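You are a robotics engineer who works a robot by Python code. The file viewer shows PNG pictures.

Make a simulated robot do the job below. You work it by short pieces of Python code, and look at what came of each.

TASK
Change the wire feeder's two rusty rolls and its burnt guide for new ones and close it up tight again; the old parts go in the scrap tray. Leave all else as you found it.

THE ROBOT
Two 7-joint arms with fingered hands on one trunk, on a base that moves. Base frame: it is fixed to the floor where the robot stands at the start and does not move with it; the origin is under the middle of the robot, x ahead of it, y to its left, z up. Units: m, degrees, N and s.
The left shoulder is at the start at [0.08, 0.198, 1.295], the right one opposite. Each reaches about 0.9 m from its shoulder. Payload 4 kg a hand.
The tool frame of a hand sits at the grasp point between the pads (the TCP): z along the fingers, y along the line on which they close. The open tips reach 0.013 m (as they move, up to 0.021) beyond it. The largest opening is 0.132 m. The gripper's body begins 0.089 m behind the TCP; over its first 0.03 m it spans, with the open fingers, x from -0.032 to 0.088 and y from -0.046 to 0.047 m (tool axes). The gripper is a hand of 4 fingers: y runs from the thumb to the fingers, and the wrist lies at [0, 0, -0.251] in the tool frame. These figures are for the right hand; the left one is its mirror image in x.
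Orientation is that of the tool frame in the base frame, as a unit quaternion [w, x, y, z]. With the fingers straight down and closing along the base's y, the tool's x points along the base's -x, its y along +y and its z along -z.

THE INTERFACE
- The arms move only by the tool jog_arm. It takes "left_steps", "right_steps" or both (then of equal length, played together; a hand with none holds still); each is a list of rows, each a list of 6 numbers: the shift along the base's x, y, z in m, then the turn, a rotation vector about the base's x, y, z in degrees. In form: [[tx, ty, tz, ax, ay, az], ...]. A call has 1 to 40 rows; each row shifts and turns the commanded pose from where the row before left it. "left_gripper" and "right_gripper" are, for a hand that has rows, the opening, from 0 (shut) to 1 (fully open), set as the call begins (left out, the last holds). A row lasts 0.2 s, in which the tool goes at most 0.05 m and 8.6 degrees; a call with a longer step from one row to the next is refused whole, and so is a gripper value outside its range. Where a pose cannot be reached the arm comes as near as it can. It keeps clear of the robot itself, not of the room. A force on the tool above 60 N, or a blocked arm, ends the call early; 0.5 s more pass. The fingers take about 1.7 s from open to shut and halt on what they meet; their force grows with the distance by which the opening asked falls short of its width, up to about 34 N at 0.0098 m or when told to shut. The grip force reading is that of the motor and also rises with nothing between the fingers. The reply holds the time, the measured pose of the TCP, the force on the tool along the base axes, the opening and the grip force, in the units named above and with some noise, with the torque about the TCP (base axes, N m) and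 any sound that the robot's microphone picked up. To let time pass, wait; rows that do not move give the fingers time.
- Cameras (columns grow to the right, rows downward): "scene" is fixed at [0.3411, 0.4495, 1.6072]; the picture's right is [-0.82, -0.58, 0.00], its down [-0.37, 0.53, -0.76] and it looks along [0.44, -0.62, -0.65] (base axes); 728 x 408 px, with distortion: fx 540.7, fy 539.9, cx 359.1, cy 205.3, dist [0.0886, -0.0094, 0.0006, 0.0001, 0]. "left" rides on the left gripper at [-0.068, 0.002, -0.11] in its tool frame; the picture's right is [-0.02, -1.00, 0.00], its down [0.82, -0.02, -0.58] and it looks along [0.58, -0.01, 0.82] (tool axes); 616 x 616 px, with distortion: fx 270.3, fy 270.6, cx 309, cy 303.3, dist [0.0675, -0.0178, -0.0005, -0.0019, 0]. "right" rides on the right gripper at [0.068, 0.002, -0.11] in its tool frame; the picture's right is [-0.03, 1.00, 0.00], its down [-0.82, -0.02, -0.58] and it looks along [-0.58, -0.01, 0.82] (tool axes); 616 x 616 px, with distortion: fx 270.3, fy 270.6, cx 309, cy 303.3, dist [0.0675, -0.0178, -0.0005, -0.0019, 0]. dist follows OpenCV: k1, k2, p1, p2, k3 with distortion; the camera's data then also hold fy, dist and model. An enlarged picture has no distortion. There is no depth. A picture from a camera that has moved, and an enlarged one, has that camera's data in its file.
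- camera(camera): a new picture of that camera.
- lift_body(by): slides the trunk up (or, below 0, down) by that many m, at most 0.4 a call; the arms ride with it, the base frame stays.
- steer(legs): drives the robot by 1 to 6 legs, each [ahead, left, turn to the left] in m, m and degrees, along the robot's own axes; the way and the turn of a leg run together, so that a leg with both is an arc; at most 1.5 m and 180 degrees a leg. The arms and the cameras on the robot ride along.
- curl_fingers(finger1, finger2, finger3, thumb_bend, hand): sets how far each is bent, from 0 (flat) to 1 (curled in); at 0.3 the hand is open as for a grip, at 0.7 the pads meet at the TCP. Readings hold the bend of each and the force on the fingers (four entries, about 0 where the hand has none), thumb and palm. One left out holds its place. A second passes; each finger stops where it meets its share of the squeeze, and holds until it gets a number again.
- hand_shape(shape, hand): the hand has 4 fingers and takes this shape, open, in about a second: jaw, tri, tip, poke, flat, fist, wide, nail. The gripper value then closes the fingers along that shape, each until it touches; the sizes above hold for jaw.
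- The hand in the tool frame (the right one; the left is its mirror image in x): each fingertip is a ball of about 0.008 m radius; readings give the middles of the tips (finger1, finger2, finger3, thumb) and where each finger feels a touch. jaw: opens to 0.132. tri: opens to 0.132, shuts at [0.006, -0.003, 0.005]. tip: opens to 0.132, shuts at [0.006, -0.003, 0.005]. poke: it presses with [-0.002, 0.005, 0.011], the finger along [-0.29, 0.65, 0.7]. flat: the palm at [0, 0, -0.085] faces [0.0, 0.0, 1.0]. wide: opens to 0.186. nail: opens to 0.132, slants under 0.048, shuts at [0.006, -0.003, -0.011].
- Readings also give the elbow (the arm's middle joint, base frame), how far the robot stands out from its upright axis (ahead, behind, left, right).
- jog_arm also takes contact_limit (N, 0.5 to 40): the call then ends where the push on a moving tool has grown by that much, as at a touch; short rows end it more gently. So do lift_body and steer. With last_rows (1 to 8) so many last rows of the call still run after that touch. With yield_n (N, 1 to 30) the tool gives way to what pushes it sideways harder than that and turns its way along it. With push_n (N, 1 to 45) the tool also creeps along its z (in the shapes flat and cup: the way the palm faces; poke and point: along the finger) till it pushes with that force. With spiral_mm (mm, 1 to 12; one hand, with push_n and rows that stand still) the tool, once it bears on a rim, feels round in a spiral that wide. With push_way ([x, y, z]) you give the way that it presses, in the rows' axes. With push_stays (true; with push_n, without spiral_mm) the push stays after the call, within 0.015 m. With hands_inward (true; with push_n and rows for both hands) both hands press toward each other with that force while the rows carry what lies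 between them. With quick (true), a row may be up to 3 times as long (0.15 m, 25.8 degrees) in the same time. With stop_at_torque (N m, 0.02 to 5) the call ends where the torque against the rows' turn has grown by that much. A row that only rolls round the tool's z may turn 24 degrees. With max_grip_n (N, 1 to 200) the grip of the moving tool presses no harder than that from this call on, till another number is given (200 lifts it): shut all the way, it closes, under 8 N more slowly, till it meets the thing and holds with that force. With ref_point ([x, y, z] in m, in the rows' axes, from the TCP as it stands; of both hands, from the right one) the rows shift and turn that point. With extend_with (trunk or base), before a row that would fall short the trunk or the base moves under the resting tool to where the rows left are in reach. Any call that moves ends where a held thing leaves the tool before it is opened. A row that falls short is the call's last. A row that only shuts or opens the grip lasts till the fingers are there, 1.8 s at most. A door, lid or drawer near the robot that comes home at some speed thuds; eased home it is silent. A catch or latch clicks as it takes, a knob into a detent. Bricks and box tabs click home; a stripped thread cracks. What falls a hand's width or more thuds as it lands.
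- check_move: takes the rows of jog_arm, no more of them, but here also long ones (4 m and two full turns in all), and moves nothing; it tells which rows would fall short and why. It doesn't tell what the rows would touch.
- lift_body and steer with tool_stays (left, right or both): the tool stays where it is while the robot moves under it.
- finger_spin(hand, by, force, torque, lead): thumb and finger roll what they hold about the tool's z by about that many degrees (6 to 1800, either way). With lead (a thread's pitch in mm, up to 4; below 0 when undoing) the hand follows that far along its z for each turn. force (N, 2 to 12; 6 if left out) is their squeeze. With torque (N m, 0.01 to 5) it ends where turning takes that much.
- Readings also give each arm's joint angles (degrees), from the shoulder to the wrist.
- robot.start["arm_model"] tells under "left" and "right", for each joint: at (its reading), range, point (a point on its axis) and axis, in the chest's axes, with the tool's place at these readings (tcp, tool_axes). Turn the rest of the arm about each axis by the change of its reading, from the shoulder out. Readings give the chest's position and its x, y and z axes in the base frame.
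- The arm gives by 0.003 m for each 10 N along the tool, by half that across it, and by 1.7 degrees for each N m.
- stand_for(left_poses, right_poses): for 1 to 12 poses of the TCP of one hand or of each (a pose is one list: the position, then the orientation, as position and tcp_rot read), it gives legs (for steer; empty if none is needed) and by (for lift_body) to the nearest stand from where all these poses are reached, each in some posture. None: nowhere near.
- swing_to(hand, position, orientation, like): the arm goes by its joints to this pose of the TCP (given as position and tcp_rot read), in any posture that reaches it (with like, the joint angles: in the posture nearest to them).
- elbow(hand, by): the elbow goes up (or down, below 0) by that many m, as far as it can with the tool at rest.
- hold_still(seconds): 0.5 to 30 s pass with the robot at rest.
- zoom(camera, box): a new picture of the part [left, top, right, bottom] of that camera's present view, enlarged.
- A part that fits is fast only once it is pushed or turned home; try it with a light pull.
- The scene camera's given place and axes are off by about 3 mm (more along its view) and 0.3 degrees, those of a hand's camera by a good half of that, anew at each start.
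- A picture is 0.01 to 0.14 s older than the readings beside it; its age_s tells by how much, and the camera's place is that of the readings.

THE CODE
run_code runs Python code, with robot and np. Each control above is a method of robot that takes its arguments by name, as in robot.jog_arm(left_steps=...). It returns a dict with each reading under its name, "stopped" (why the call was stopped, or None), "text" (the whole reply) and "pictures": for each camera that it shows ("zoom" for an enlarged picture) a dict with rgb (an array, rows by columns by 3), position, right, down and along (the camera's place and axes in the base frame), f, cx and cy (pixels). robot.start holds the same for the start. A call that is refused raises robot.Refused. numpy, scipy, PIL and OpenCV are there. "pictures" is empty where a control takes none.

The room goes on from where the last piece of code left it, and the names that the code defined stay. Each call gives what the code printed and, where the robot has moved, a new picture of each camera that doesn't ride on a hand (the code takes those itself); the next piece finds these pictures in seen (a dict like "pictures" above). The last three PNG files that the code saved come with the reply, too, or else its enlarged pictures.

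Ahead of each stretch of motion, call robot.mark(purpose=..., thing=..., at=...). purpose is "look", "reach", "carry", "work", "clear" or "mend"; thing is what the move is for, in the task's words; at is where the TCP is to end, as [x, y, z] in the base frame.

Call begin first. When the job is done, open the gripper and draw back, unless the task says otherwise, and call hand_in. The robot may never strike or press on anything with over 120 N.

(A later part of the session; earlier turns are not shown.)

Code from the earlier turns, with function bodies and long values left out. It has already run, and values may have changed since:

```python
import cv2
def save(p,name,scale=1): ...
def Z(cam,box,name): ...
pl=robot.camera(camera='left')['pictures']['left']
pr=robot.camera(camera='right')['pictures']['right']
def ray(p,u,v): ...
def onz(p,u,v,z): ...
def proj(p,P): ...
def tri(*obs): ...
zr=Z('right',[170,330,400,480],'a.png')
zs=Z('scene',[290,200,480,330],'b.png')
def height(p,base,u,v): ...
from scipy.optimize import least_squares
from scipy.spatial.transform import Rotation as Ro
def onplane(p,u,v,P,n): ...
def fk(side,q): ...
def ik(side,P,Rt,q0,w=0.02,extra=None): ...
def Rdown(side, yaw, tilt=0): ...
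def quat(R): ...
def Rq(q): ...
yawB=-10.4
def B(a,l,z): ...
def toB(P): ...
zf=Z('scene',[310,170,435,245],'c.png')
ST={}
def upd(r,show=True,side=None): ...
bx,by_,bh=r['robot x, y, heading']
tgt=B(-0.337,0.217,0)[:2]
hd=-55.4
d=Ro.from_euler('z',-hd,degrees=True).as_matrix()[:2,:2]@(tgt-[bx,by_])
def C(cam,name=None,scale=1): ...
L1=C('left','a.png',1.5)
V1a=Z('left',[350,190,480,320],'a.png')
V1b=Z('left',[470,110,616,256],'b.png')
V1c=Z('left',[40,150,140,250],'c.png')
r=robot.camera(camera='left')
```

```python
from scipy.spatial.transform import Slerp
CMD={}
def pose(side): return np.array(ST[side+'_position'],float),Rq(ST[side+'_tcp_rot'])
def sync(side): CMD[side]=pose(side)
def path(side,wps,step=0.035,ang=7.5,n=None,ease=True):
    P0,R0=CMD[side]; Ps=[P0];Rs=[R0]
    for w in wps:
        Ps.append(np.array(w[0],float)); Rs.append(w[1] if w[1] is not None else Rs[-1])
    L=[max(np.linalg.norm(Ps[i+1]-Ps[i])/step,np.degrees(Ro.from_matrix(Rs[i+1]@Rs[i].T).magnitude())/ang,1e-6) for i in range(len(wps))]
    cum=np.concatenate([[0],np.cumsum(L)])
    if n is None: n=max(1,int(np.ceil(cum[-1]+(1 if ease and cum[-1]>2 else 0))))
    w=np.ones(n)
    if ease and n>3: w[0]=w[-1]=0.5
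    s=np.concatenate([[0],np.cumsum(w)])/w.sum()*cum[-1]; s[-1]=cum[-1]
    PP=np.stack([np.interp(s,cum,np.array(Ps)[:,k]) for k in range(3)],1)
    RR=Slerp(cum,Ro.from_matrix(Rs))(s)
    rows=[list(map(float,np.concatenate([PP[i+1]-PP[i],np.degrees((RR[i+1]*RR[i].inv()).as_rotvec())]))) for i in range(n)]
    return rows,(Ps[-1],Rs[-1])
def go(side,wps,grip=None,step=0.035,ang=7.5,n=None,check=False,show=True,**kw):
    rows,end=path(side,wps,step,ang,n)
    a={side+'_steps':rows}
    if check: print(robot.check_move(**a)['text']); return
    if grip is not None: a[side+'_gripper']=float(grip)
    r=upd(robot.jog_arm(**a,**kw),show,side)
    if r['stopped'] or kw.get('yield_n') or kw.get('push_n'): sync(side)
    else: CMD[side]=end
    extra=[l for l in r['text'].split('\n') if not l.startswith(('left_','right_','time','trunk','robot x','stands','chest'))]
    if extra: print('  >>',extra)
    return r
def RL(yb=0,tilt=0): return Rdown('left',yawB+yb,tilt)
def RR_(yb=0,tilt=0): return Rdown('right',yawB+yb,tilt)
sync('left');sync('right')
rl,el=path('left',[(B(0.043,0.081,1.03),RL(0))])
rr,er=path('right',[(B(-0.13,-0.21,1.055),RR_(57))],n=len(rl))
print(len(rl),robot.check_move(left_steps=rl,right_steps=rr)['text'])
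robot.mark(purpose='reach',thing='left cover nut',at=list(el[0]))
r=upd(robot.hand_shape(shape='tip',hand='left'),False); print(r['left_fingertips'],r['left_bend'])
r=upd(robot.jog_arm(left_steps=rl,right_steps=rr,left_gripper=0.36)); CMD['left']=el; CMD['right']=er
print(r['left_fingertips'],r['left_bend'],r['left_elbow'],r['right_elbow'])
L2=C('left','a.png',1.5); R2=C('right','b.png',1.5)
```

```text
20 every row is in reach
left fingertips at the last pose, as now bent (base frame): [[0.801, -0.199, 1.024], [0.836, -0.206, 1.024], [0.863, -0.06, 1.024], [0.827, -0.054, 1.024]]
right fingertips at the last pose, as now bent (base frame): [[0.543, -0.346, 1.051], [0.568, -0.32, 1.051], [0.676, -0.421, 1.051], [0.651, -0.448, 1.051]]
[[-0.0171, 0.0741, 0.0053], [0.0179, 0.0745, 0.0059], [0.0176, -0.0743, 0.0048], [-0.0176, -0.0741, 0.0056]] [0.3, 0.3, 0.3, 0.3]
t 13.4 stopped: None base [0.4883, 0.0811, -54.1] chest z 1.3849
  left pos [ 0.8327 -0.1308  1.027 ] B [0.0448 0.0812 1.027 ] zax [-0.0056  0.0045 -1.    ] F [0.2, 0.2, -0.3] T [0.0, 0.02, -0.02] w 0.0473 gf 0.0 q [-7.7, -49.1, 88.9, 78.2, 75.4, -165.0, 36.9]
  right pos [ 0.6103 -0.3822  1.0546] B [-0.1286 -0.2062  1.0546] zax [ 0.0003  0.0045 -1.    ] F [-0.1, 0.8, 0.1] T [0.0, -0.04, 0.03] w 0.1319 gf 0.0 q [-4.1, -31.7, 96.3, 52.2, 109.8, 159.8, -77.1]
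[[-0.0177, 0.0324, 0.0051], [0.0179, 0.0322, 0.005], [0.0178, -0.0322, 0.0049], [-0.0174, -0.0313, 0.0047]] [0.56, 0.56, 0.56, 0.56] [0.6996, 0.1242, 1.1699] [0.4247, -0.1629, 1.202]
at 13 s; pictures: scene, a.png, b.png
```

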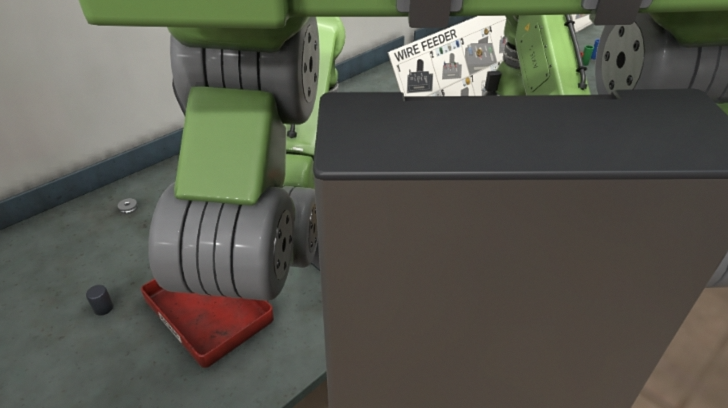

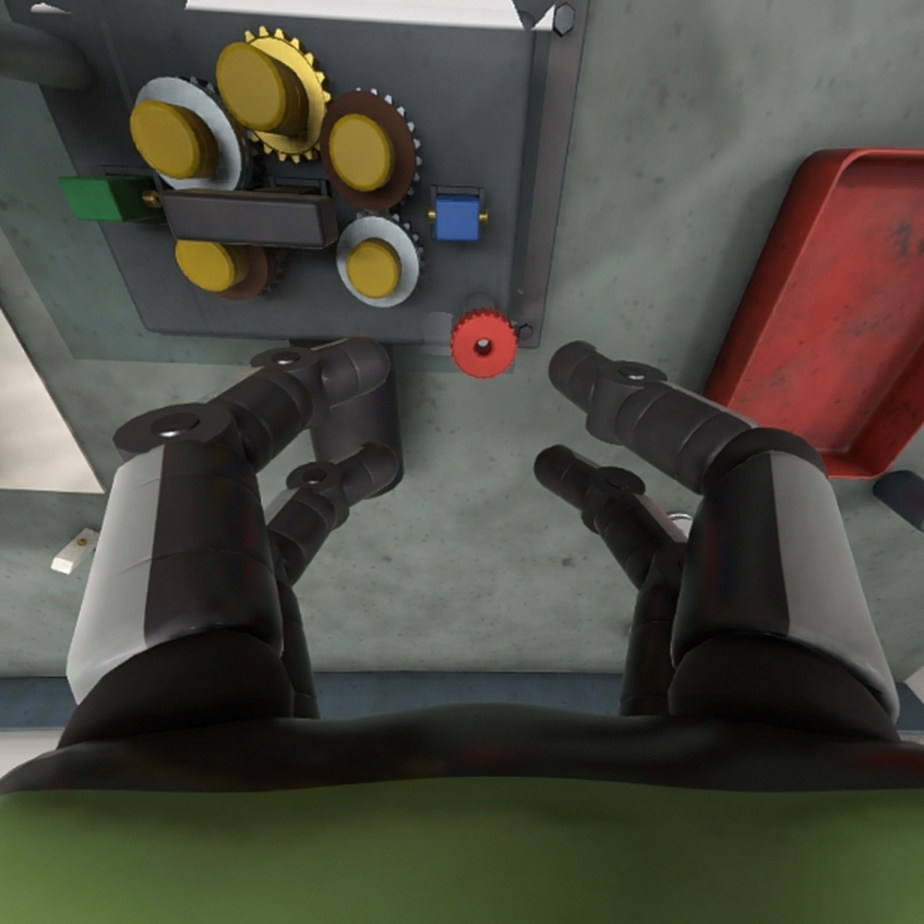

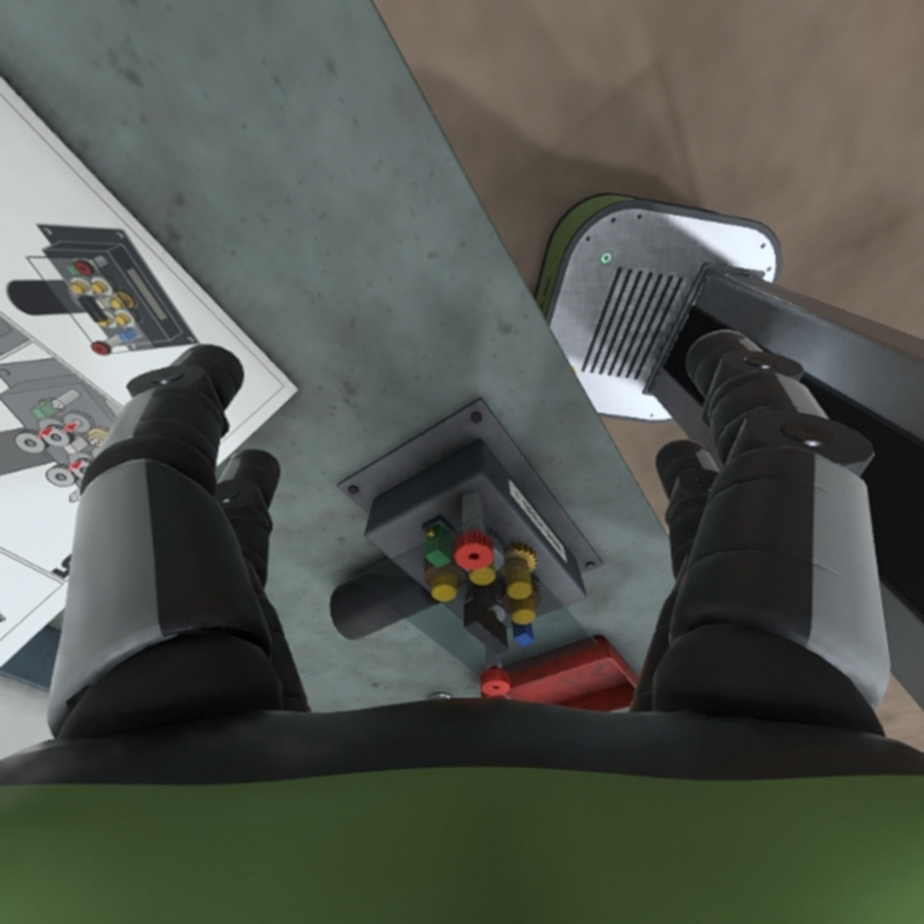

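```python
V2a=Z('left',[200,100,360,260],'a.png')
V2b=Z('left',[70,0,290,220],'b.png')
V2c=Z('left',[210,200,440,430],'c.png')
T2=pose('left'); FT2=np.array(ST['left_fingertips'])
```

```text
at 13 s; pictures: a.png, b.png, c.png
```

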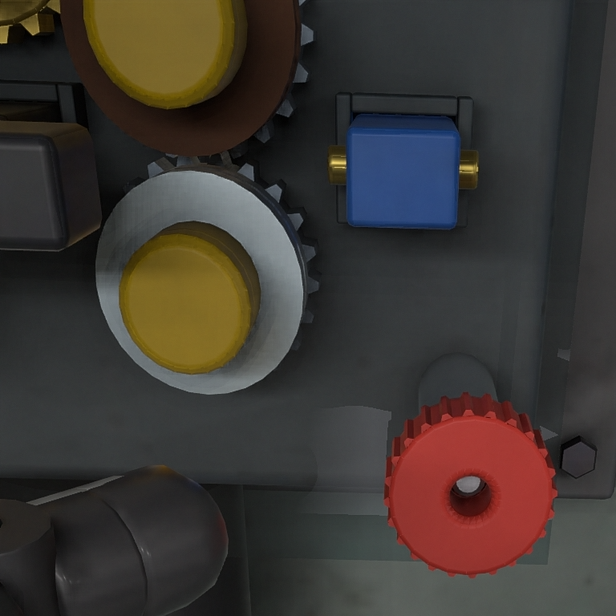

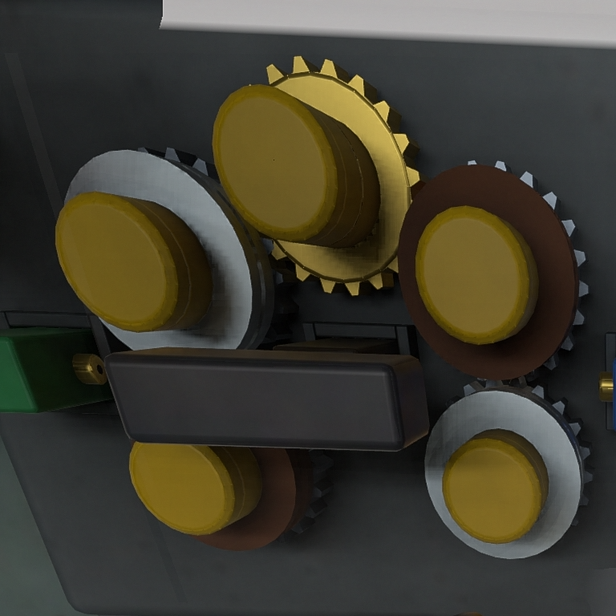

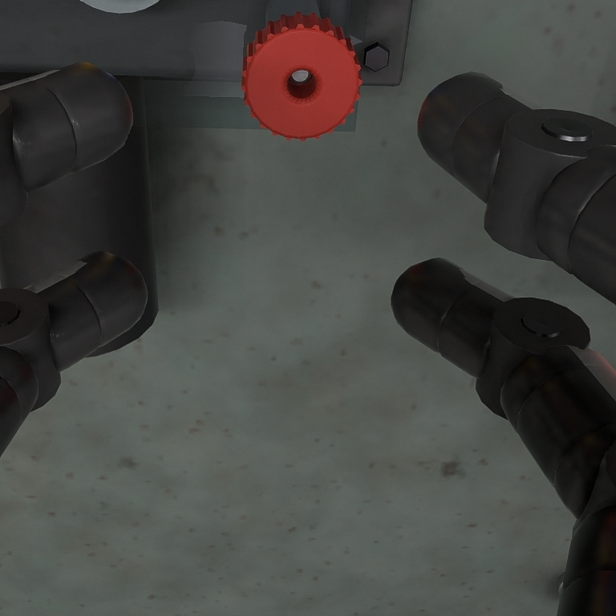

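```python
W2a=Z('right',[265,335,385,455],'a.png')
W2b=Z('right',[0,130,150,280],'b.png')
W2c=Z('right',[215,255,415,455],'c.png')
```

```text
at 13 s; pictures: a.png, b.png, c.png
```

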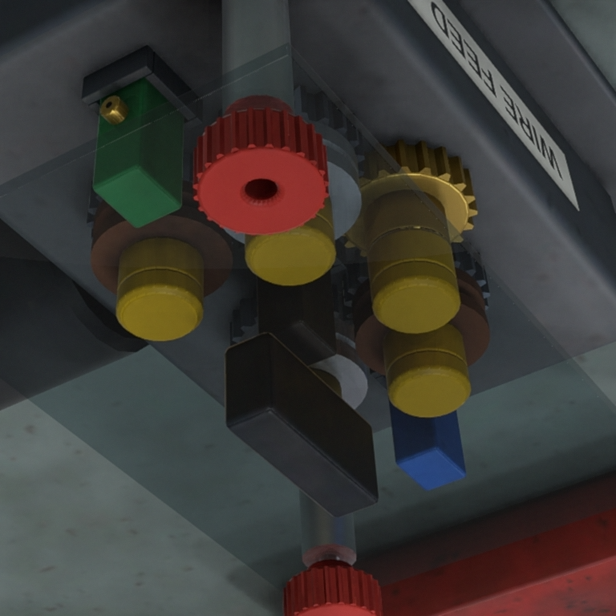

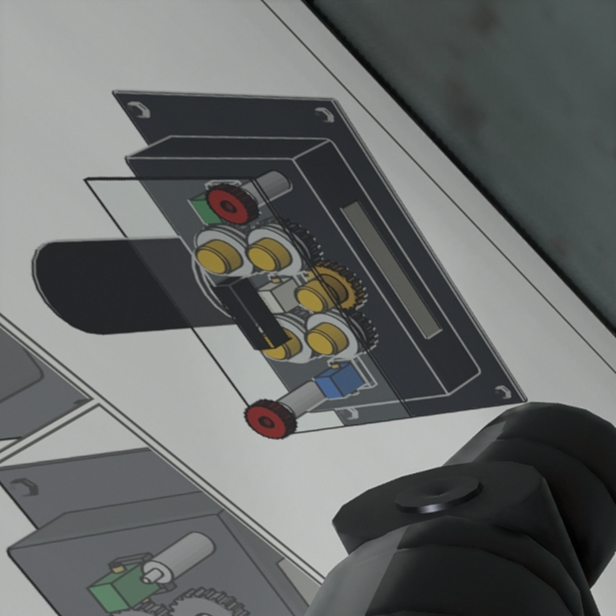

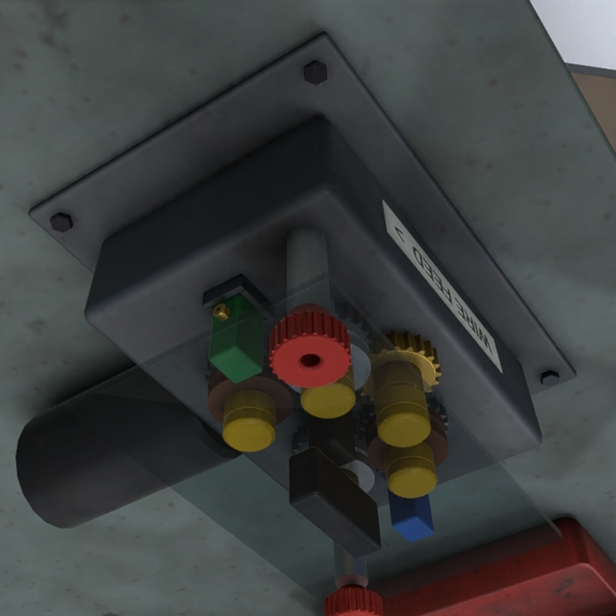

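```python
from scipy.ndimage import map_coordinates, gaussian_filter
CAMN={'left':dict(pos=np.array([-0.068,0.002,-0.11])),'right':dict(pos=np.array([0.068,0.002,-0.11]))}
def camR(p): 
    M=np.stack([p['right'],p['down'],p['along']],1); U,_,Vt=np.linalg.svd(M); return U@Vt
def relcam(p,T): return T[1].T@(np.array(p['position'])-T[0]), T[1].T@camR(p)
for p in (L2,V2a,V2b,V2c): print(relcam(p,T2)[0],relcam(p,T2)[1].ravel(),p['position'])
def edges(img,pts,nrm,w=8,sig=1.0,sign=0):
    g=gaussian_filter(img.astype(float),(sig,sig,0)); ts=np.arange(-w,w+0.01,0.25); out=[];st=[]
    for p_,n_ in zip(pts,nrm):
        xy=p_[None]+ts[:,None]*n_[None]
        v=np.stack([map_coordinates(g[...,c],[xy[:,1],xy[:,0]],order=1,mode='nearest') for c in range(3)],1)
        dv=np.gradient(v,axis=0)
        m=np.linalg.norm(dv,axis=1) if sign==0 else sign*dv.sum(1)
        k=np.argmax(m); out.append(xy[k]); st.append(m[k])
    return np.array(out),np.array(st)
def arc(c,r,a0,a1,n=25):
    a=np.radians(np.linspace(a0,a1,n)); nr=np.stack([np.cos(a),np.sin(a)],1); return np.array(c)+r*nr,nr
E=[]
im=V2c['rgb'].copy()
for c,r_,a0,a1 in [((86,112),47,-80,50),((464,119),46,140,270),((109,291),38,-85,50),((429,296),38,135,275)]:
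    e,s=edges(V2c['rgb'],*arc(c,r_,a0,a1),w=6,sign=1); E.append(e)
    for q in e: cv2.circle(im,tuple(np.round(q).astype(int)),1,(255,255,0),-1)
for t in FT2:
    u,v=proj(V2c,T2[0]+T2[1]@t)[0]; cv2.circle(im,(int(u),int(v)),2,(0,255,255),-1); print(t,u,v)
save(im,'a.png',1.5)
def toolray(p,T,u,v):
    o,d=ray(p,u,v); return T[1].T@(o-T[0]),T[1].T@d
for e in E:
    D=np.array([toolray(V2c,T2,*q)[1] for q in e]); o=toolray(V2c,T2,0,0)[0]
    s=least_squares(lambda X:np.linalg.norm(np.cross(D,X-o),axis=1)-0.008,o+D.mean(0)*0.14,loss='soft_l1',f_scale=1e-4); print(s.x,np.abs(s.fun).max())
for n,uv,x in [('DIP L',(283/1.5,357/1.5),-0.028),('PIP L',(175/1.5,425/1.5),-0.029),('DIP R',(633/1.5,374/1.5),-0.028),('DIPf L',(312/1.5,477/1.5),0.008),('DIPf R',(618/1.5,483/1.5),0.008)]:
    o,d=toolray(L2,T2,*uv); print(n,o+d*(x-o[0])/d[0])
```

```text
[-0.0695  0.0013 -0.1097] [-0.024   0.8157  0.5779 -0.9997 -0.0192 -0.0145 -0.0007 -0.5781  0.816 ] [ 0.7647 -0.1201  1.1371]
[-0.0695  0.0013 -0.1097] [-0.024   0.8157  0.5779 -0.9997 -0.0192 -0.0145 -0.0007 -0.5781  0.816 ] [ 0.7647 -0.1201  1.1371]
[-0.0695  0.0013 -0.1097] [-0.024   0.8157  0.5779 -0.9997 -0.0192 -0.0145 -0.0007 -0.5781  0.816 ] [ 0.7647 -0.1201  1.1371]
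[-0.0695  0.0013 -0.1097] [-0.024   0.8157  0.5779 -0.9997 -0.0192 -0.0145 -0.0007 -0.5781  0.816 ] [ 0.7647 -0.1201  1.1371]
[-0.0177  0.0324  0.0051] 72.23215403310351 130.3674510239906
[0.0179 0.0322 0.005 ] 96.41601544206941 299.62516846550926
[ 0.0178 -0.0322  0.0049] 423.67973467649966 305.6627369373384
[-0.0174 -0.0313  0.0047] 449.6193295738813 141.32946971134098
[-0.0204  0.0308  0.006 ] 0.0013307878671632075
[-0.021  -0.0334  0.004 ] 0.00015325483251632174
[0.0187 0.0313 0.0076] 0.00018377108129436805
[ 0.016  -0.0335  0.0041] 0.00022560694097958217
DIP L [-0.028   0.0462 -0.0095]
PIP L [-0.029   0.0523 -0.0449]
DIP R [-0.028  -0.0419 -0.0149]
DIPf L [ 0.008   0.0448 -0.0132]
DIPf R [ 0.008  -0.0476 -0.0134]
at 13 s; pictures: a.png
```

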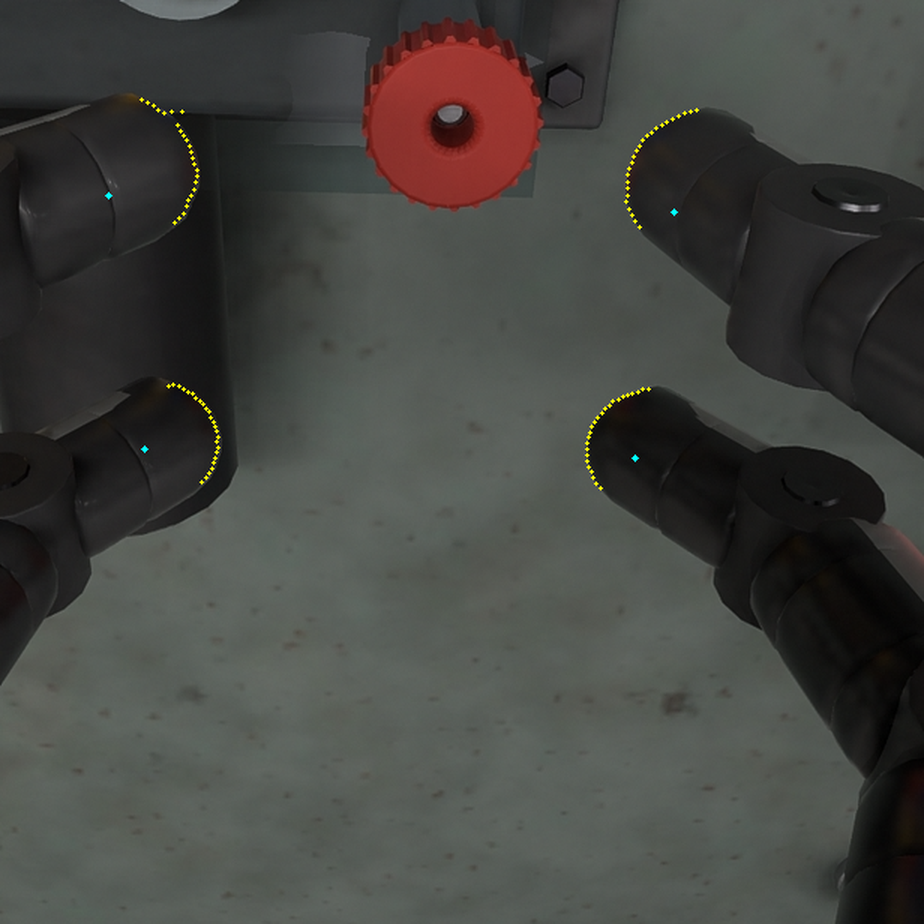

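```python
def orth(M): U,_,Vt=np.linalg.svd(M); return U@Vt
RCN={'left':orth(np.array([[-0.024,0.8157,0.5779],[-0.9997,-0.0192,-0.0145],[-0.0007,-0.5781,0.816]]))}
RCN['right']=np.diag([-1,1,1.])@RCN['left']@np.diag([-1,1,1.])
print(relcam(L1,(np.array([0.9015,-0.1161,1.0566]),Rq([-0.001,0.457,0.89,0.001]))), relcam(pl,(np.array(robot.start['left_position']),Rq(robot.start['left_tcp_rot']))))
print(relcam(R2,pose('right')),relcam(pr,(np.array(robot.start['right_position']),Rq(robot.start['right_tcp_rot']))),RCN['right'])
OBS=[] # (cam, viewid, pic, name, u, v)
def add(cam,vid,p,d):
    for n,uv in d.items(): OBS.append((cam,vid,p,n,uv[0],uv[1]))
add('left',1,V1a,dict(nutL=(184,389),capBL=(452,247),blue=(323,424),boltFL=(199,531)))
add('left',1,V1b,dict(capBR=(290,288),green=(546,223)))
add('left',1,V1c,dict(roll2=(276,295)))
add('left',1,L1,dict(boltBL=(484/1.5,340/1.5),boltBR=(836/1.5,28/1.5)))
add('left',2,V2a,dict(nutL=(470,496),capBL=(185,304),blue=(404,180),boltBL=(579,458)))
add('left',2,V2b,dict(capD=(273,163),capFR=(113,262),capFL=(473,275),capBR=(178,484)))
add('left',2,L2,dict(boltFL=(564/1.5,19/1.5)))
add('right',3,W2a,dict(nutR=(261,189),capBR=(160,312),capFR=(290,256),capD=(416,303),capFL=(429,390),green=(138,195),blue=(431,467)))
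add('right',3,W2c,dict(boltFR=(316,73),boltBR=(62,223),boltFL=(550,378)))
add('right',4,zr,dict(boltFL=(528,372),boltFR=(48,327)))
add('scene',0,zf,dict(nutL=(103,177),nutR=(614,80),capBL=(253,200),capFL=(331,255),capFR=(470,165),capD=(434,230),blue=(214,282),green=(499,99)))
add('scene',0,zs,dict(boltFL=(264,279),boltFR=(529,86),boltBL=(105,151)))
zroll=Z('scene',[100,190,200,255],'b.png')
add('scene',0,zroll,dict(roll1=(221,88),roll2=(525,310)))
TIPOBS=[('left',V2c,E[1],np.array([0.018,0.0317,0.005])),('left',V2c,E[2][:],None)]
TIPOBS=[('left',V2c,E[0][6:],np.array([-0.018,0.0317,0.005])),('left',V2c,E[1],np.array([-0.018,-0.0317,0.005])),('left',V2c,E[2],np.array([0.018,0.0317,0.005])),('left',V2c,E[3],np.array([0.018,-0.0317,0.005]))]
def camdir(p,u,v): return camR(p).T@ray(p,u,v)[1]
CAL={c:np.zeros(6) for c in ('left','right','scene')}
def BA(verbose=True):
    global PT
    names=sorted({o[3] for o in OBS}); names=[n for n in names if len({o[1] for o in OBS if o[3]==n})>1]
    ob=[o for o in OBS if o[3] in names]; vids=sorted({o[1] for o in ob}); cams=['left','right','scene']
    X0=np.array([tri(*[(o[2],o[4],o[5]) for o in ob if o[3]==n])[0] for n in names])
    pre=[(cams.index(o[0]),vids.index(o[1]),names.index(o[3]),np.array(o[2]['position']),camR(o[2]),camdir(o[2],o[4],o[5])) for o in ob]
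    tp=[(cams.index(c),c,np.array([camdir(p,*q) for q in e]),X) for c,p,e,X in TIPOBS]
    sig=np.array([[.002]*3+[.003]*3,[.002]*3+[.003]*3,[.003,.003,.005]+[.005]*3]); sv=np.array([.0004]*3+[.001]*3)
    def f(x):
        c=x[:18].reshape(3,6); v=x[18:18+6*len(vids)].reshape(-1,6); X=x[18+6*len(vids):].reshape(-1,3); r=[]
        for ci,vi,ni,o,R,d in pre:
            k=c[ci]+v[vi]; Y=Ro.from_rotvec(-k[3:]).apply(R.T@(X[ni]-o)-k[:3])
            r.append((Y[:2]-d[:2]/d[2]*Y[2])/(0.0002+0.0005*Y[2]))
        for ci,cn,D,Xt in tp:
            k=c[ci]; Y=Ro.from_rotvec(-k[3:]).apply(RCN[cn].T@(Xt-CAMN[cn]['pos'])-k[:3])
            r.append((np.linalg.norm(np.cross(D,Y),axis=1)-0.008)/0.0003/np.sqrt(len(D)/2))
        return np.concatenate(r+[(c/sig).ravel(),(v/sv).ravel()])
    s=least_squares(f,np.concatenate([np.zeros(18+6*len(vids)),X0.ravel()]),x_scale=0.001,loss='soft_l1',f_scale=1.5)
    c=s.x[:18].reshape(3,6)
    for i,cn in enumerate(cams): CAL[cn]=c[i]
    PT=dict(zip(names,s.x[18+6*len(vids):].reshape(-1,3)))
    if verbose:
        print('cal',c*1000); print('views',dict(zip(vids,np.round(s.x[18:18+6*len(vids)].reshape(-1,6)*1000,1).tolist())))
        for n in names: print(n,PT[n],toB(PT[n]),[ (ob[i][1],round(float(np.linalg.norm(s.fun[2*i:2*i+2])),1)) for i in range(len(ob)) if ob[i][3]==n])
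        print('tips rms',np.sqrt(np.mean(s.fun[2*len(ob):-18-6*len(vids)]**2)))
BA()
def cal(p,cam):
    k=CAL[cam]; R=camR(p); q=dict(p); q['position']=np.array(p['position'])+R@k[:3]; R2_=R@Ro.from_rotvec(k[3:]).as_matrix()
    q['right'],q['down'],q['along']=R2_.T; return q
def tcp_of(p,side):
    R=camR(p)@RCN[side].T; return np.array(p['position'])-R@CAMN[side]['pos'],R
```

```text
(array([-0.0662, -0.0002, -0.1088]), array([[-0.0254,  0.8164,  0.5769],
       [-0.9997, -0.022 , -0.0128],
       [ 0.0023, -0.5771,  0.8167]])) (array([-0.0675,  0.0025, -0.1093]), array([[-0.0256,  0.8176,  0.5753],
       [-0.9997, -0.0215, -0.0139],
       [ 0.0009, -0.5754,  0.8178]]))
(array([ 0.0704,  0.001 , -0.1099]), array([[-0.0247, -0.8165, -0.5769],
       [ 0.9997, -0.0204, -0.014 ],
       [-0.0004, -0.577 ,  0.8167]])) (array([ 0.0676,  0.0028, -0.1104]), array([[-0.025 , -0.8159, -0.5776],
       [ 0.9997, -0.0199, -0.0151],
       [ 0.0008, -0.5778,  0.8162]])) [[-0.024  -0.8157 -0.5779]
 [ 0.9997 -0.0192 -0.0145]
 [ 0.0007 -0.5781  0.816 ]]
cal [[-1.1863  0.3425  3.5968  3.2033  2.8394  0.4121]
 [ 0.1891  0.8233  2.8747 -1.011  -0.3668  3.5708]
 [-0.8463  0.7876 -0.6367 -4.4174 -1.4931 -0.3919]]
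views {0: [-0.0, 0.0, -0.0, -0.2, -0.1, -0.0], 1: [-0.3, -0.0, 0.1, 0.3, -0.2, -0.0], 2: [-0.4, 0.2, -0.1, -0.2, 0.0, 0.0], 3: [0.4, 0.3, 0.1, -0.7, 0.8, -0.0], 4: [-0.4, -0.3, 0.0, 0.6, -0.9, 0.4]}
blue [ 0.7842 -0.126   0.9449] [-0.0038  0.0772  0.9449] [(1, 1.7), (2, 1.2), (3, 0.2), (0, 0.7)]
boltBL [ 0.8627 -0.0918  0.8595] [0.0673 0.125  0.8595] [(1, 0.9), (2, 1.0), (0, 0.0)]
boltBR [ 0.8194 -0.3227  0.8588] [ 0.0663 -0.1099  0.8588] [(1, 0.4), (3, 0.9)]
boltFL [ 0.7226 -0.0657  0.8589] [-0.0753  0.1254  0.8589] [(1, 0.7), (2, 0.7), (3, 0.5), (4, 0.3), (0, 0.3)]
boltFR [ 0.6793 -0.2959  0.8577] [-0.0763 -0.1089  0.8577] [(3, 0.6), (4, 0.7), (0, 0.6)]
capBL [ 0.7961 -0.1641  0.9477] [0.0148 0.0418 0.9477] [(1, 0.0), (2, 0.2), (0, 0.4)]
capBR [ 0.7841 -0.2314  0.9473] [ 0.0151 -0.0265  0.9473] [(1, 0.4), (2, 0.4), (3, 0.5)]
capD [ 0.7369 -0.1879  0.9469] [-0.0391  0.0077  0.9469] [(2, 0.2), (3, 0.2), (0, 0.3)]
capFL [ 0.7583 -0.1572  0.947 ] [-0.0236  0.0418  0.947 ] [(2, 0.5), (3, 0.8), (0, 0.1)]
capFR [ 0.7459 -0.224   0.9473] [-0.0238 -0.0261  0.9473] [(2, 0.2), (3, 0.5), (0, 0.6)]
green [ 0.7581 -0.2631  0.9448] [-0.0048 -0.0624  0.9448] [(1, 0.2), (3, 0.4), (0, 0.7)]
nutL [ 0.8269 -0.1219  0.9718] [0.0375 0.0889 0.9718] [(1, 0.1), (2, 0.2), (0, 0.4)]
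nutR [ 0.7151 -0.2667  0.9711] [-0.0463 -0.0737  0.9711] [(3, 0.1), (0, 0.1)]
roll2 [1.0752 0.034  0.8633] [0.2536 0.2871 0.8633] [(1, 0.1), (0, 0.2)]
tips rms 0.23665510077826346
at 13 s; pictures: b.png
```

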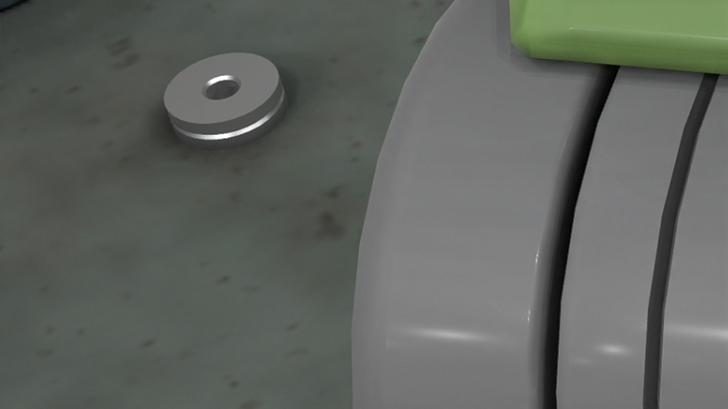

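```python
C0=np.mean([PT[k] for k in ('capBL','capBR','capFL','capFR')],0); C0[2]=0
dl=(PT['boltFL']-PT['boltFR']+PT['boltBL']-PT['boltBR']+PT['capBL']-PT['capBR']+PT['capFL']-PT['capFR']+PT['blue']-PT['green'])
yawB=float(np.degrees(np.arctan2(dl[1],dl[0]))-90); print(C0,yawB)
Ab=np.array([np.cos(np.radians(yawB)),np.sin(np.radians(yawB)),0]); Lb=np.array([-Ab[1],Ab[0],0])
for n in PT: print(n,toB(PT[n]))
def circ(c,r,n=48,ax=None):
    a=np.linspace(0,2*np.pi,n+1); return np.array(c)+r*np.stack([np.cos(a),np.sin(a),0*a],1)
def rect(a,l,z,ha,hl): return np.array([B(a+i*ha,l+j*hl,z) for i,j in [(1,1),(1,-1),(-1,-1),(-1,1),(1,1)]])
def draw(p,curves,name,scale=1.5,col=(0,255,255)):
    im=cv2.resize(p['rgb'],None,fx=scale,fy=scale,interpolation=cv2.INTER_CUBIC)
    for c in curves:
        uv=(proj(p,c)+0.5)*scale-0.5
        if len(uv)==1: cv2.circle(im,tuple(np.round(uv[0]).astype(int)),2,(255,0,255),-1)
        else: cv2.polylines(im,[np.round(uv*16).astype(np.int32)],False,col,1,cv2.LINE_AA,4)
    save(im,name)
SP={'BL':(0.0193,0.034),'BR':(0.0193,-0.034),'FL':(-0.0193,0.034),'FR':(-0.0193,-0.034),'D':(-0.0347,0)}
NUT={'L':(0.0419,0.0813),'R':(-0.0419,-0.0813)}
cur=[]
for k in ('BL','BR','FL'): cur+=[circ(B(*SP[k],0.946),0.0105),circ(B(*SP[k],0.931),0.0105),circ(B(*SP[k],0.931),0.018)]
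cur+=[circ(B(*SP['FL'],0.919),0.018)]
for k in NUT: cur+=[circ(B(*NUT[k],0.9715),0.0135),circ(B(*NUT[k],0.9615),0.0135),circ(B(*NUT[k],0.9565),0.007),circ(B(*NUT[k],0.908),0.007)]
for l in (0.0698,-0.0698): cur+=[rect(0,l,0.945,0.007,0.009),rect(0,l,0.916,0.010,0.012)]
cur+=[rect(0,0,0.9565,0.058,0.098),rect(0,0,0.9765,0.007,0.025),rect(0,0,0.9565,0.007,0.025)]
draw(cal(V1a,'left'),cur,'a.png'); draw(cal(W2a,'right'),cur,'b.png'); draw(cal(zf,'scene'),cur,'c.png')
```

```text
[ 0.7711 -0.1942  0.    ] -10.615940328694862
blue [0.0003 0.0695 0.9449]
boltBL [0.0712 0.1176 0.8595]
boltBR [ 0.0712 -0.1174  0.8588]
boltFL [-0.0713  0.1174  0.8589]
boltFR [-0.0715 -0.1169  0.8577]
capBL [0.019  0.0341 0.9477]
capBR [ 0.0196 -0.0342  0.9473]
capD [-0.0348 -0.0002  0.9469]
capFL [-0.0193  0.034   0.947 ]
capFR [-0.0193 -0.0339  0.9473]
green [-0.0001 -0.0702  0.9448]
nutL [0.0415 0.0813 0.9718]
nutR [-0.0416 -0.0816  0.9711]
roll2 [0.2569 0.2803 0.8633]
at 13 s; pictures: a.png, b.png, c.png
```

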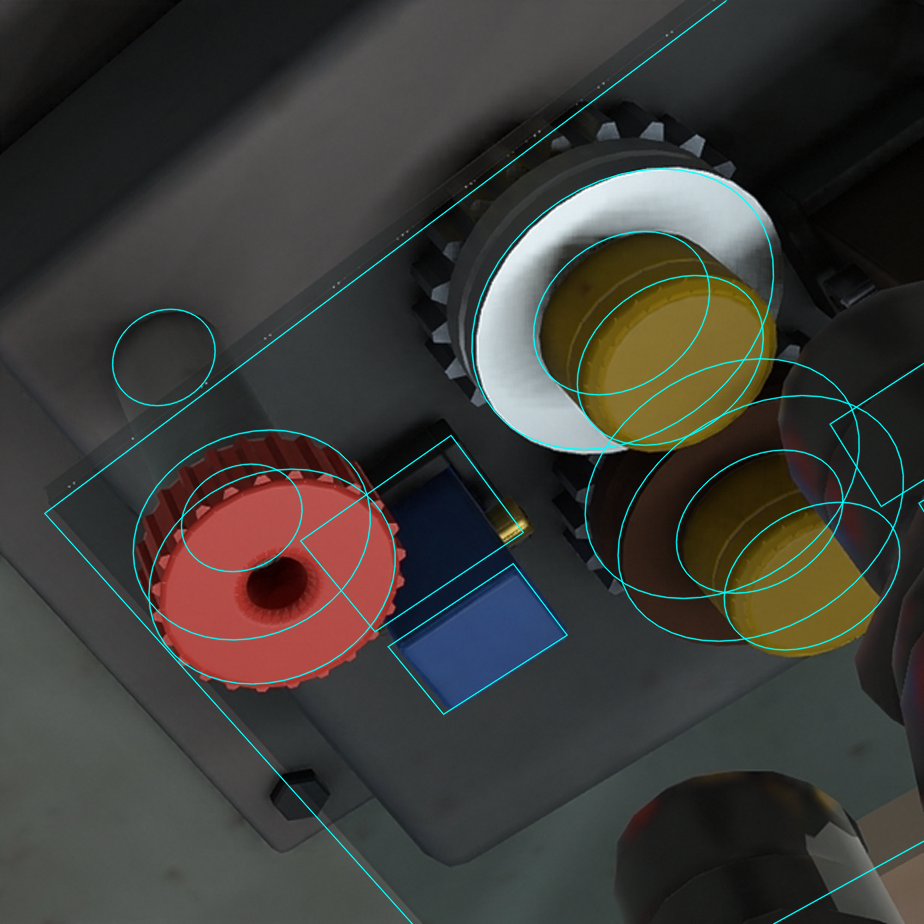

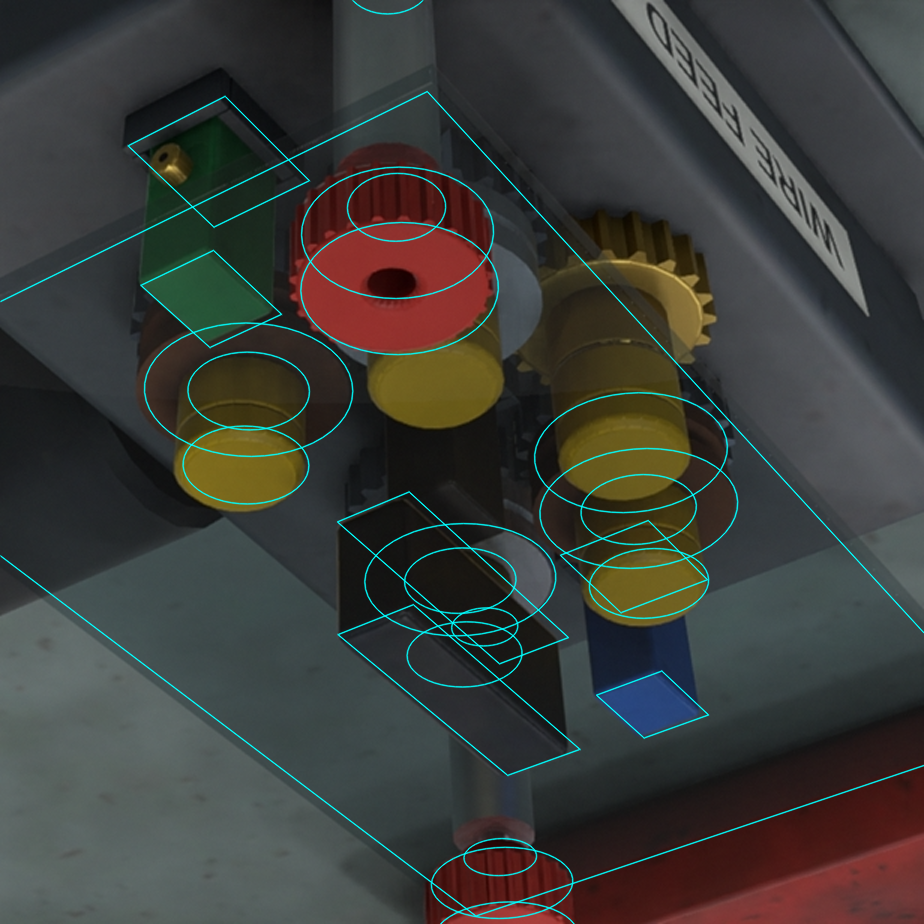

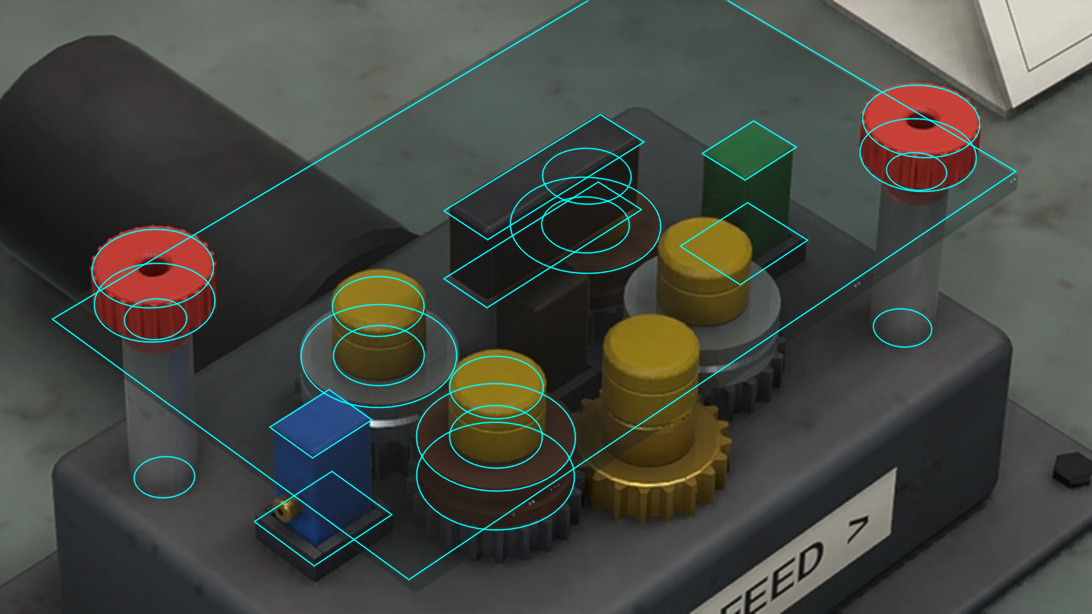

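```python
def true(side): return tcp_of(C(side),side)
def sync(side): CMD[side]=true(side)
def yawof(side,R=None):
    R=true(side)[1] if R is None else R
    x=R[:,0]*(1 if side=='left' else -1); return float(np.degrees(np.arctan2(x[1],x[0]))-yawB)
def rep(side):
    P,R=true(side); print('  true',side,'B',toB(P),'yaw %.2f'%yawof(side,R),'z',R[:,2],'cmd err mm',(P-CMD[side][0])*1000,np.degrees(Ro.from_matrix(R@CMD[side][1].T).as_rotvec())); return P,R
rep('left'); rep('right'); sync('left'); sync('right')
NUT={'L':(0.0416,0.0814),'R':(-0.0416,-0.0814)}
wps=[(B(*NUT['L'],1.027-0.037*k/4),RL(-190*k/4)) for k in range(1,5)]
go('left',wps,ang=8.3,check=True)
robot.mark(purpose='reach',thing='left cover nut',at=list(B(*NUT['L'],0.9715)))
go('left',wps,ang=8.3,grip=0.19)
rep('left'); rep('right')
V3=Z('left',[220,200,400,380],'a.png')
draw(cal(V3,'left'),[circ(B(*NUT['L'],0.9715),0.0135),circ(B(*NUT['L'],0.9715),0.004)],'a.png')
C('right','b.png',1.5);
```

```text
true left B [0.0474 0.0744 1.0267] yaw 0.29 z [-0.0056  0.0045 -1.    ] cmd err mm [ 0.4251  0.8711 -3.3196] [0.2601 0.3203 0.0736]
  true right B [-0.124  -0.2171  1.0544] yaw 57.10 z [-0.0014  0.0043 -1.    ] cmd err mm [ 0.994   0.9873 -0.5607] [ 0.2465  0.0811 -0.1201]
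every row is in reach
left fingertips at the last pose, as now bent (base frame): [[0.855, -0.098, 0.988], [0.822, -0.085, 0.988], [0.799, -0.145, 0.987], [0.833, -0.157, 0.987]]
t 18.5 stopped: None base [0.4883, 0.0811, -54.1] chest z 1.3977
  left pos [ 0.8262 -0.1227  0.9922] B [0.041  0.0804 0.9922] zax [ 0.0004  0.002  -1.    ] F [-0.2, -0.2, -0.2] T [0.02, -0.01, -0.03] w 0.0231 gf 0.1 q [-7.9, -42.0, 68.8, 89.7, 69.5, -158.9, -159.1]
  >> ["left joints allow a turn about the tool's z of: [10.0, -340.0]"]
  true left B [0.0426 0.0814 0.9909] yaw 169.97 z [ 0.0004  0.0032 -1.    ] cmd err mm [ 1.0289 -0.1953  0.9488] [ 0.1844 -0.0203 -0.0305]
  true right B [-0.1238 -0.217   1.0549] yaw 57.10 z [-0.0012  0.0049 -1.    ] cmd err mm [0.2126 0.0689 0.4359] [ 0.0329 -0.0097  0.007 ]
at 19 s; pictures: scene, a.png, b.png
```

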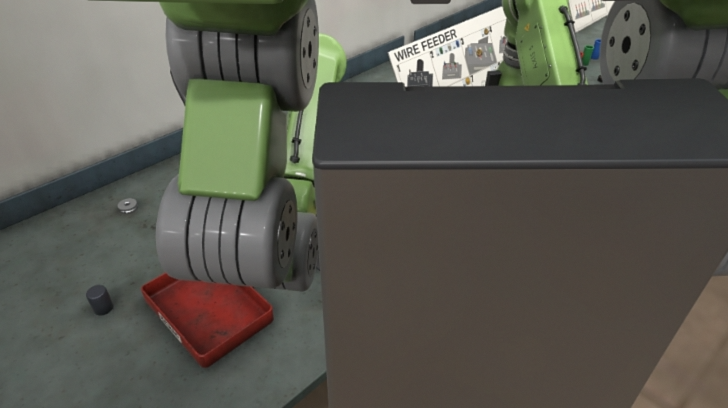

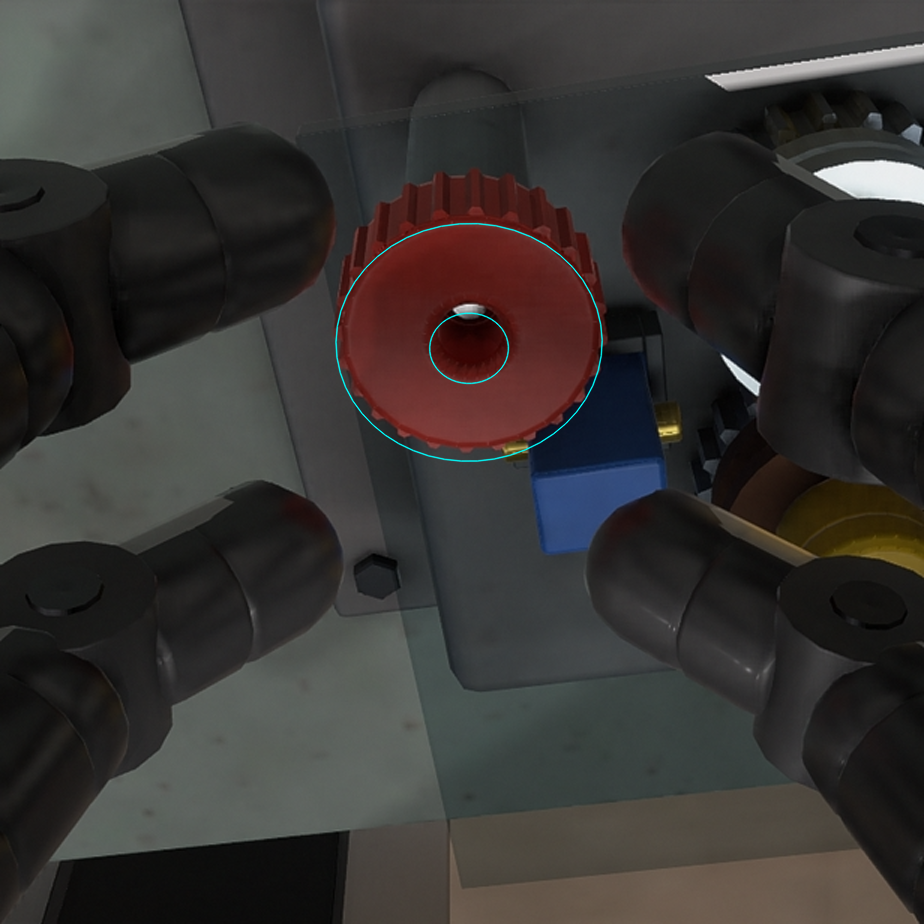

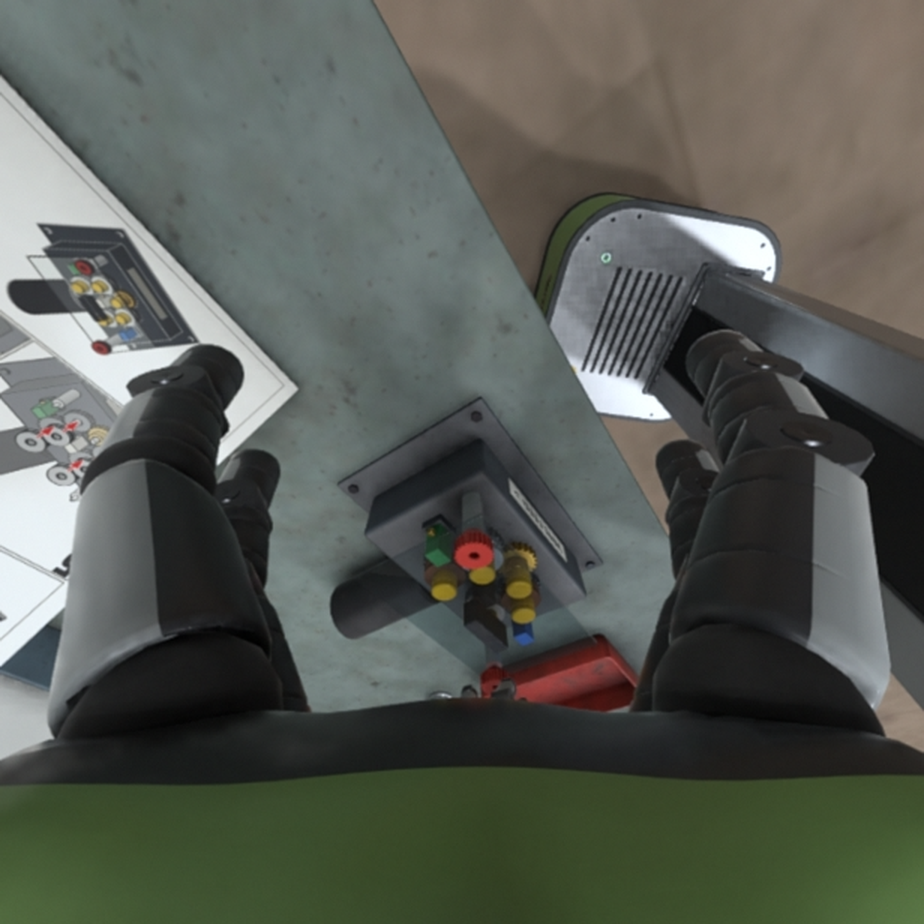

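```python
def fitcirc(p,c,r,free='xy',a0=0,a1=360,w=8,n=60,sign=0,fitr=True,show=None,iters=2,R=np.eye(3)):
    c=np.array(c,float)
    for it in range(iters):
        a=np.radians(np.linspace(a0,a1,n,endpoint=False)); U=np.stack([np.cos(a),np.sin(a),0*a],1)@R.T
        uv=proj(p,c+r*U); nr=proj(p,c+(r+1e-4)*U)-uv; nr/=np.linalg.norm(nr,axis=1)[:,None]
        e,s=edges(p['rgb'],uv,nr,w=w if it==0 else max(3,w/2),sign=sign)
        def pl(q):
            o,d=ray(p,*q); return o+d*((c-o)@R[:,2])/(d@R[:,2])
        X=np.array([pl(q) for q in e]); X2=(X-c)@R[:,:2]
        s_=least_squares(lambda x:np.linalg.norm(X2-x[:2],axis=1)-(x[2] if fitr else r),[0,0,r],loss='cauchy',f_scale=1e-4,x_scale=1e-3)
        c=c+R[:,:2]@s_.x[:2]; r=s_.x[2] if fitr else r
    return c,r,float(np.median(np.abs(s_.fun))),e
add('left',5,V3,dict(nutL=(472/1.5,338/1.5),blue=(601/1.5,507/1.5),boltFL=(377/1.5,577/1.5)))
hw=ST['left_grip_width']/2+0.008
for c,r_,a0,a1,X in [((268,190),66,-80,50,(-0.018,hw)),((690,197),66,140,260,(-0.018,-hw)),((284,538),57,-80,50,(0.018,hw)),((644,548),57,140,260,(0.018,-hw))]:
    e,s=edges(V3['rgb'],*arc(np.array(c)/1.5,r_/1.5,a0,a1),w=5); TIPOBS.append(('left',V3,e,np.array([*X,0.005])))
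BA()
print(ST['left_fingertips'])
draw(cal(V3,'left'),[circ(PT['nutL'],0.0135),circ(PT['nutL'],0.004)],'a.png')
```

```text
cal [[-1.262   0.3458  4.9938  3.0918  2.7093 -0.9486]
 [-0.0859  1.2891  4.508  -0.774  -0.7785  2.422 ]
 [-1.0074  0.9094  1.7358 -4.6427 -1.843  -1.0347]]
views {0: [-0.0, 0.0, 0.0, -0.2, -0.1, -0.0], 1: [-0.2, -0.4, -0.1, 1.4, -0.1, -0.3], 2: [-0.2, -0.0, -0.1, -0.1, 0.1, 0.2], 3: [0.3, 0.3, 0.1, -0.6, 0.7, -0.0], 4: [-0.3, -0.2, 0.0, 0.5, -0.8, 0.3], 5: [-0.1, 0.3, -0.0, -0.7, -0.2, -0.1]}
blue [ 0.7847 -0.126   0.9442] [0.0009 0.0696 0.9442] [(1, 1.9), (2, 1.1), (3, 0.1), (0, 0.7), (5, 0.4)]
boltBL [ 0.8631 -0.0918  0.859 ] [0.0715 0.1175 0.859 ] [(1, 1.0), (2, 1.2), (0, 0.1)]
boltBR [ 0.8201 -0.3222  0.8582] [ 0.0718 -0.1168  0.8582] [(1, 0.5), (3, 1.2)]
boltFL [ 0.7233 -0.066   0.858 ] [-0.0706  0.1171  0.858 ] [(1, 0.7), (2, 0.7), (3, 0.5), (4, 0.4), (0, 0.4), (5, 1.3)]
boltFR [ 0.6802 -0.2958  0.8572] [-0.0706 -0.1166  0.8572] [(3, 0.4), (4, 0.5), (0, 0.5)]
capBL [ 0.7967 -0.1641  0.9471] [0.0196 0.0343 0.9471] [(1, 0.1), (2, 0.2), (0, 0.4)]
capBR [ 0.7848 -0.2312  0.9466] [ 0.0202 -0.0338  0.9466] [(1, 0.3), (2, 0.4), (3, 0.5)]
capD [ 0.7377 -0.1879  0.9462] [-0.034   0.      0.9462] [(2, 0.1), (3, 0.1), (0, 0.2)]
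capFL [ 0.759  -0.1572  0.9462] [-0.0187  0.0341  0.9462] [(2, 0.4), (3, 0.7), (0, 0.1)]
capFR [ 0.7466 -0.2239  0.9466] [-0.0186 -0.0337  0.9466] [(2, 0.1), (3, 0.4), (0, 0.5)]
green [ 0.7588 -0.2628  0.944 ] [ 0.0006 -0.0697  0.944 ] [(1, 0.1), (3, 0.4), (0, 0.6)]
nutL [ 0.8273 -0.122   0.9712] [0.042  0.0813 0.9712] [(1, 0.2), (2, 0.3), (0, 0.2), (5, 0.2)]
nutR [ 0.7159 -0.2665  0.9704] [-0.0409 -0.0813  0.9704] [(3, 0.1), (0, 0.1)]
roll2 [1.0749 0.034  0.8628] [0.2566 0.2803 0.8628] [(1, 0.1), (0, 0.3)]
tips rms 0.6446299453363703
[[-0.0183, 0.0206, 0.0055], [0.0179, 0.0197, 0.0042], [0.0174, -0.0202, 0.0057], [-0.0183, -0.0198, 0.0063]]
at 19 s; pictures: a.png
```

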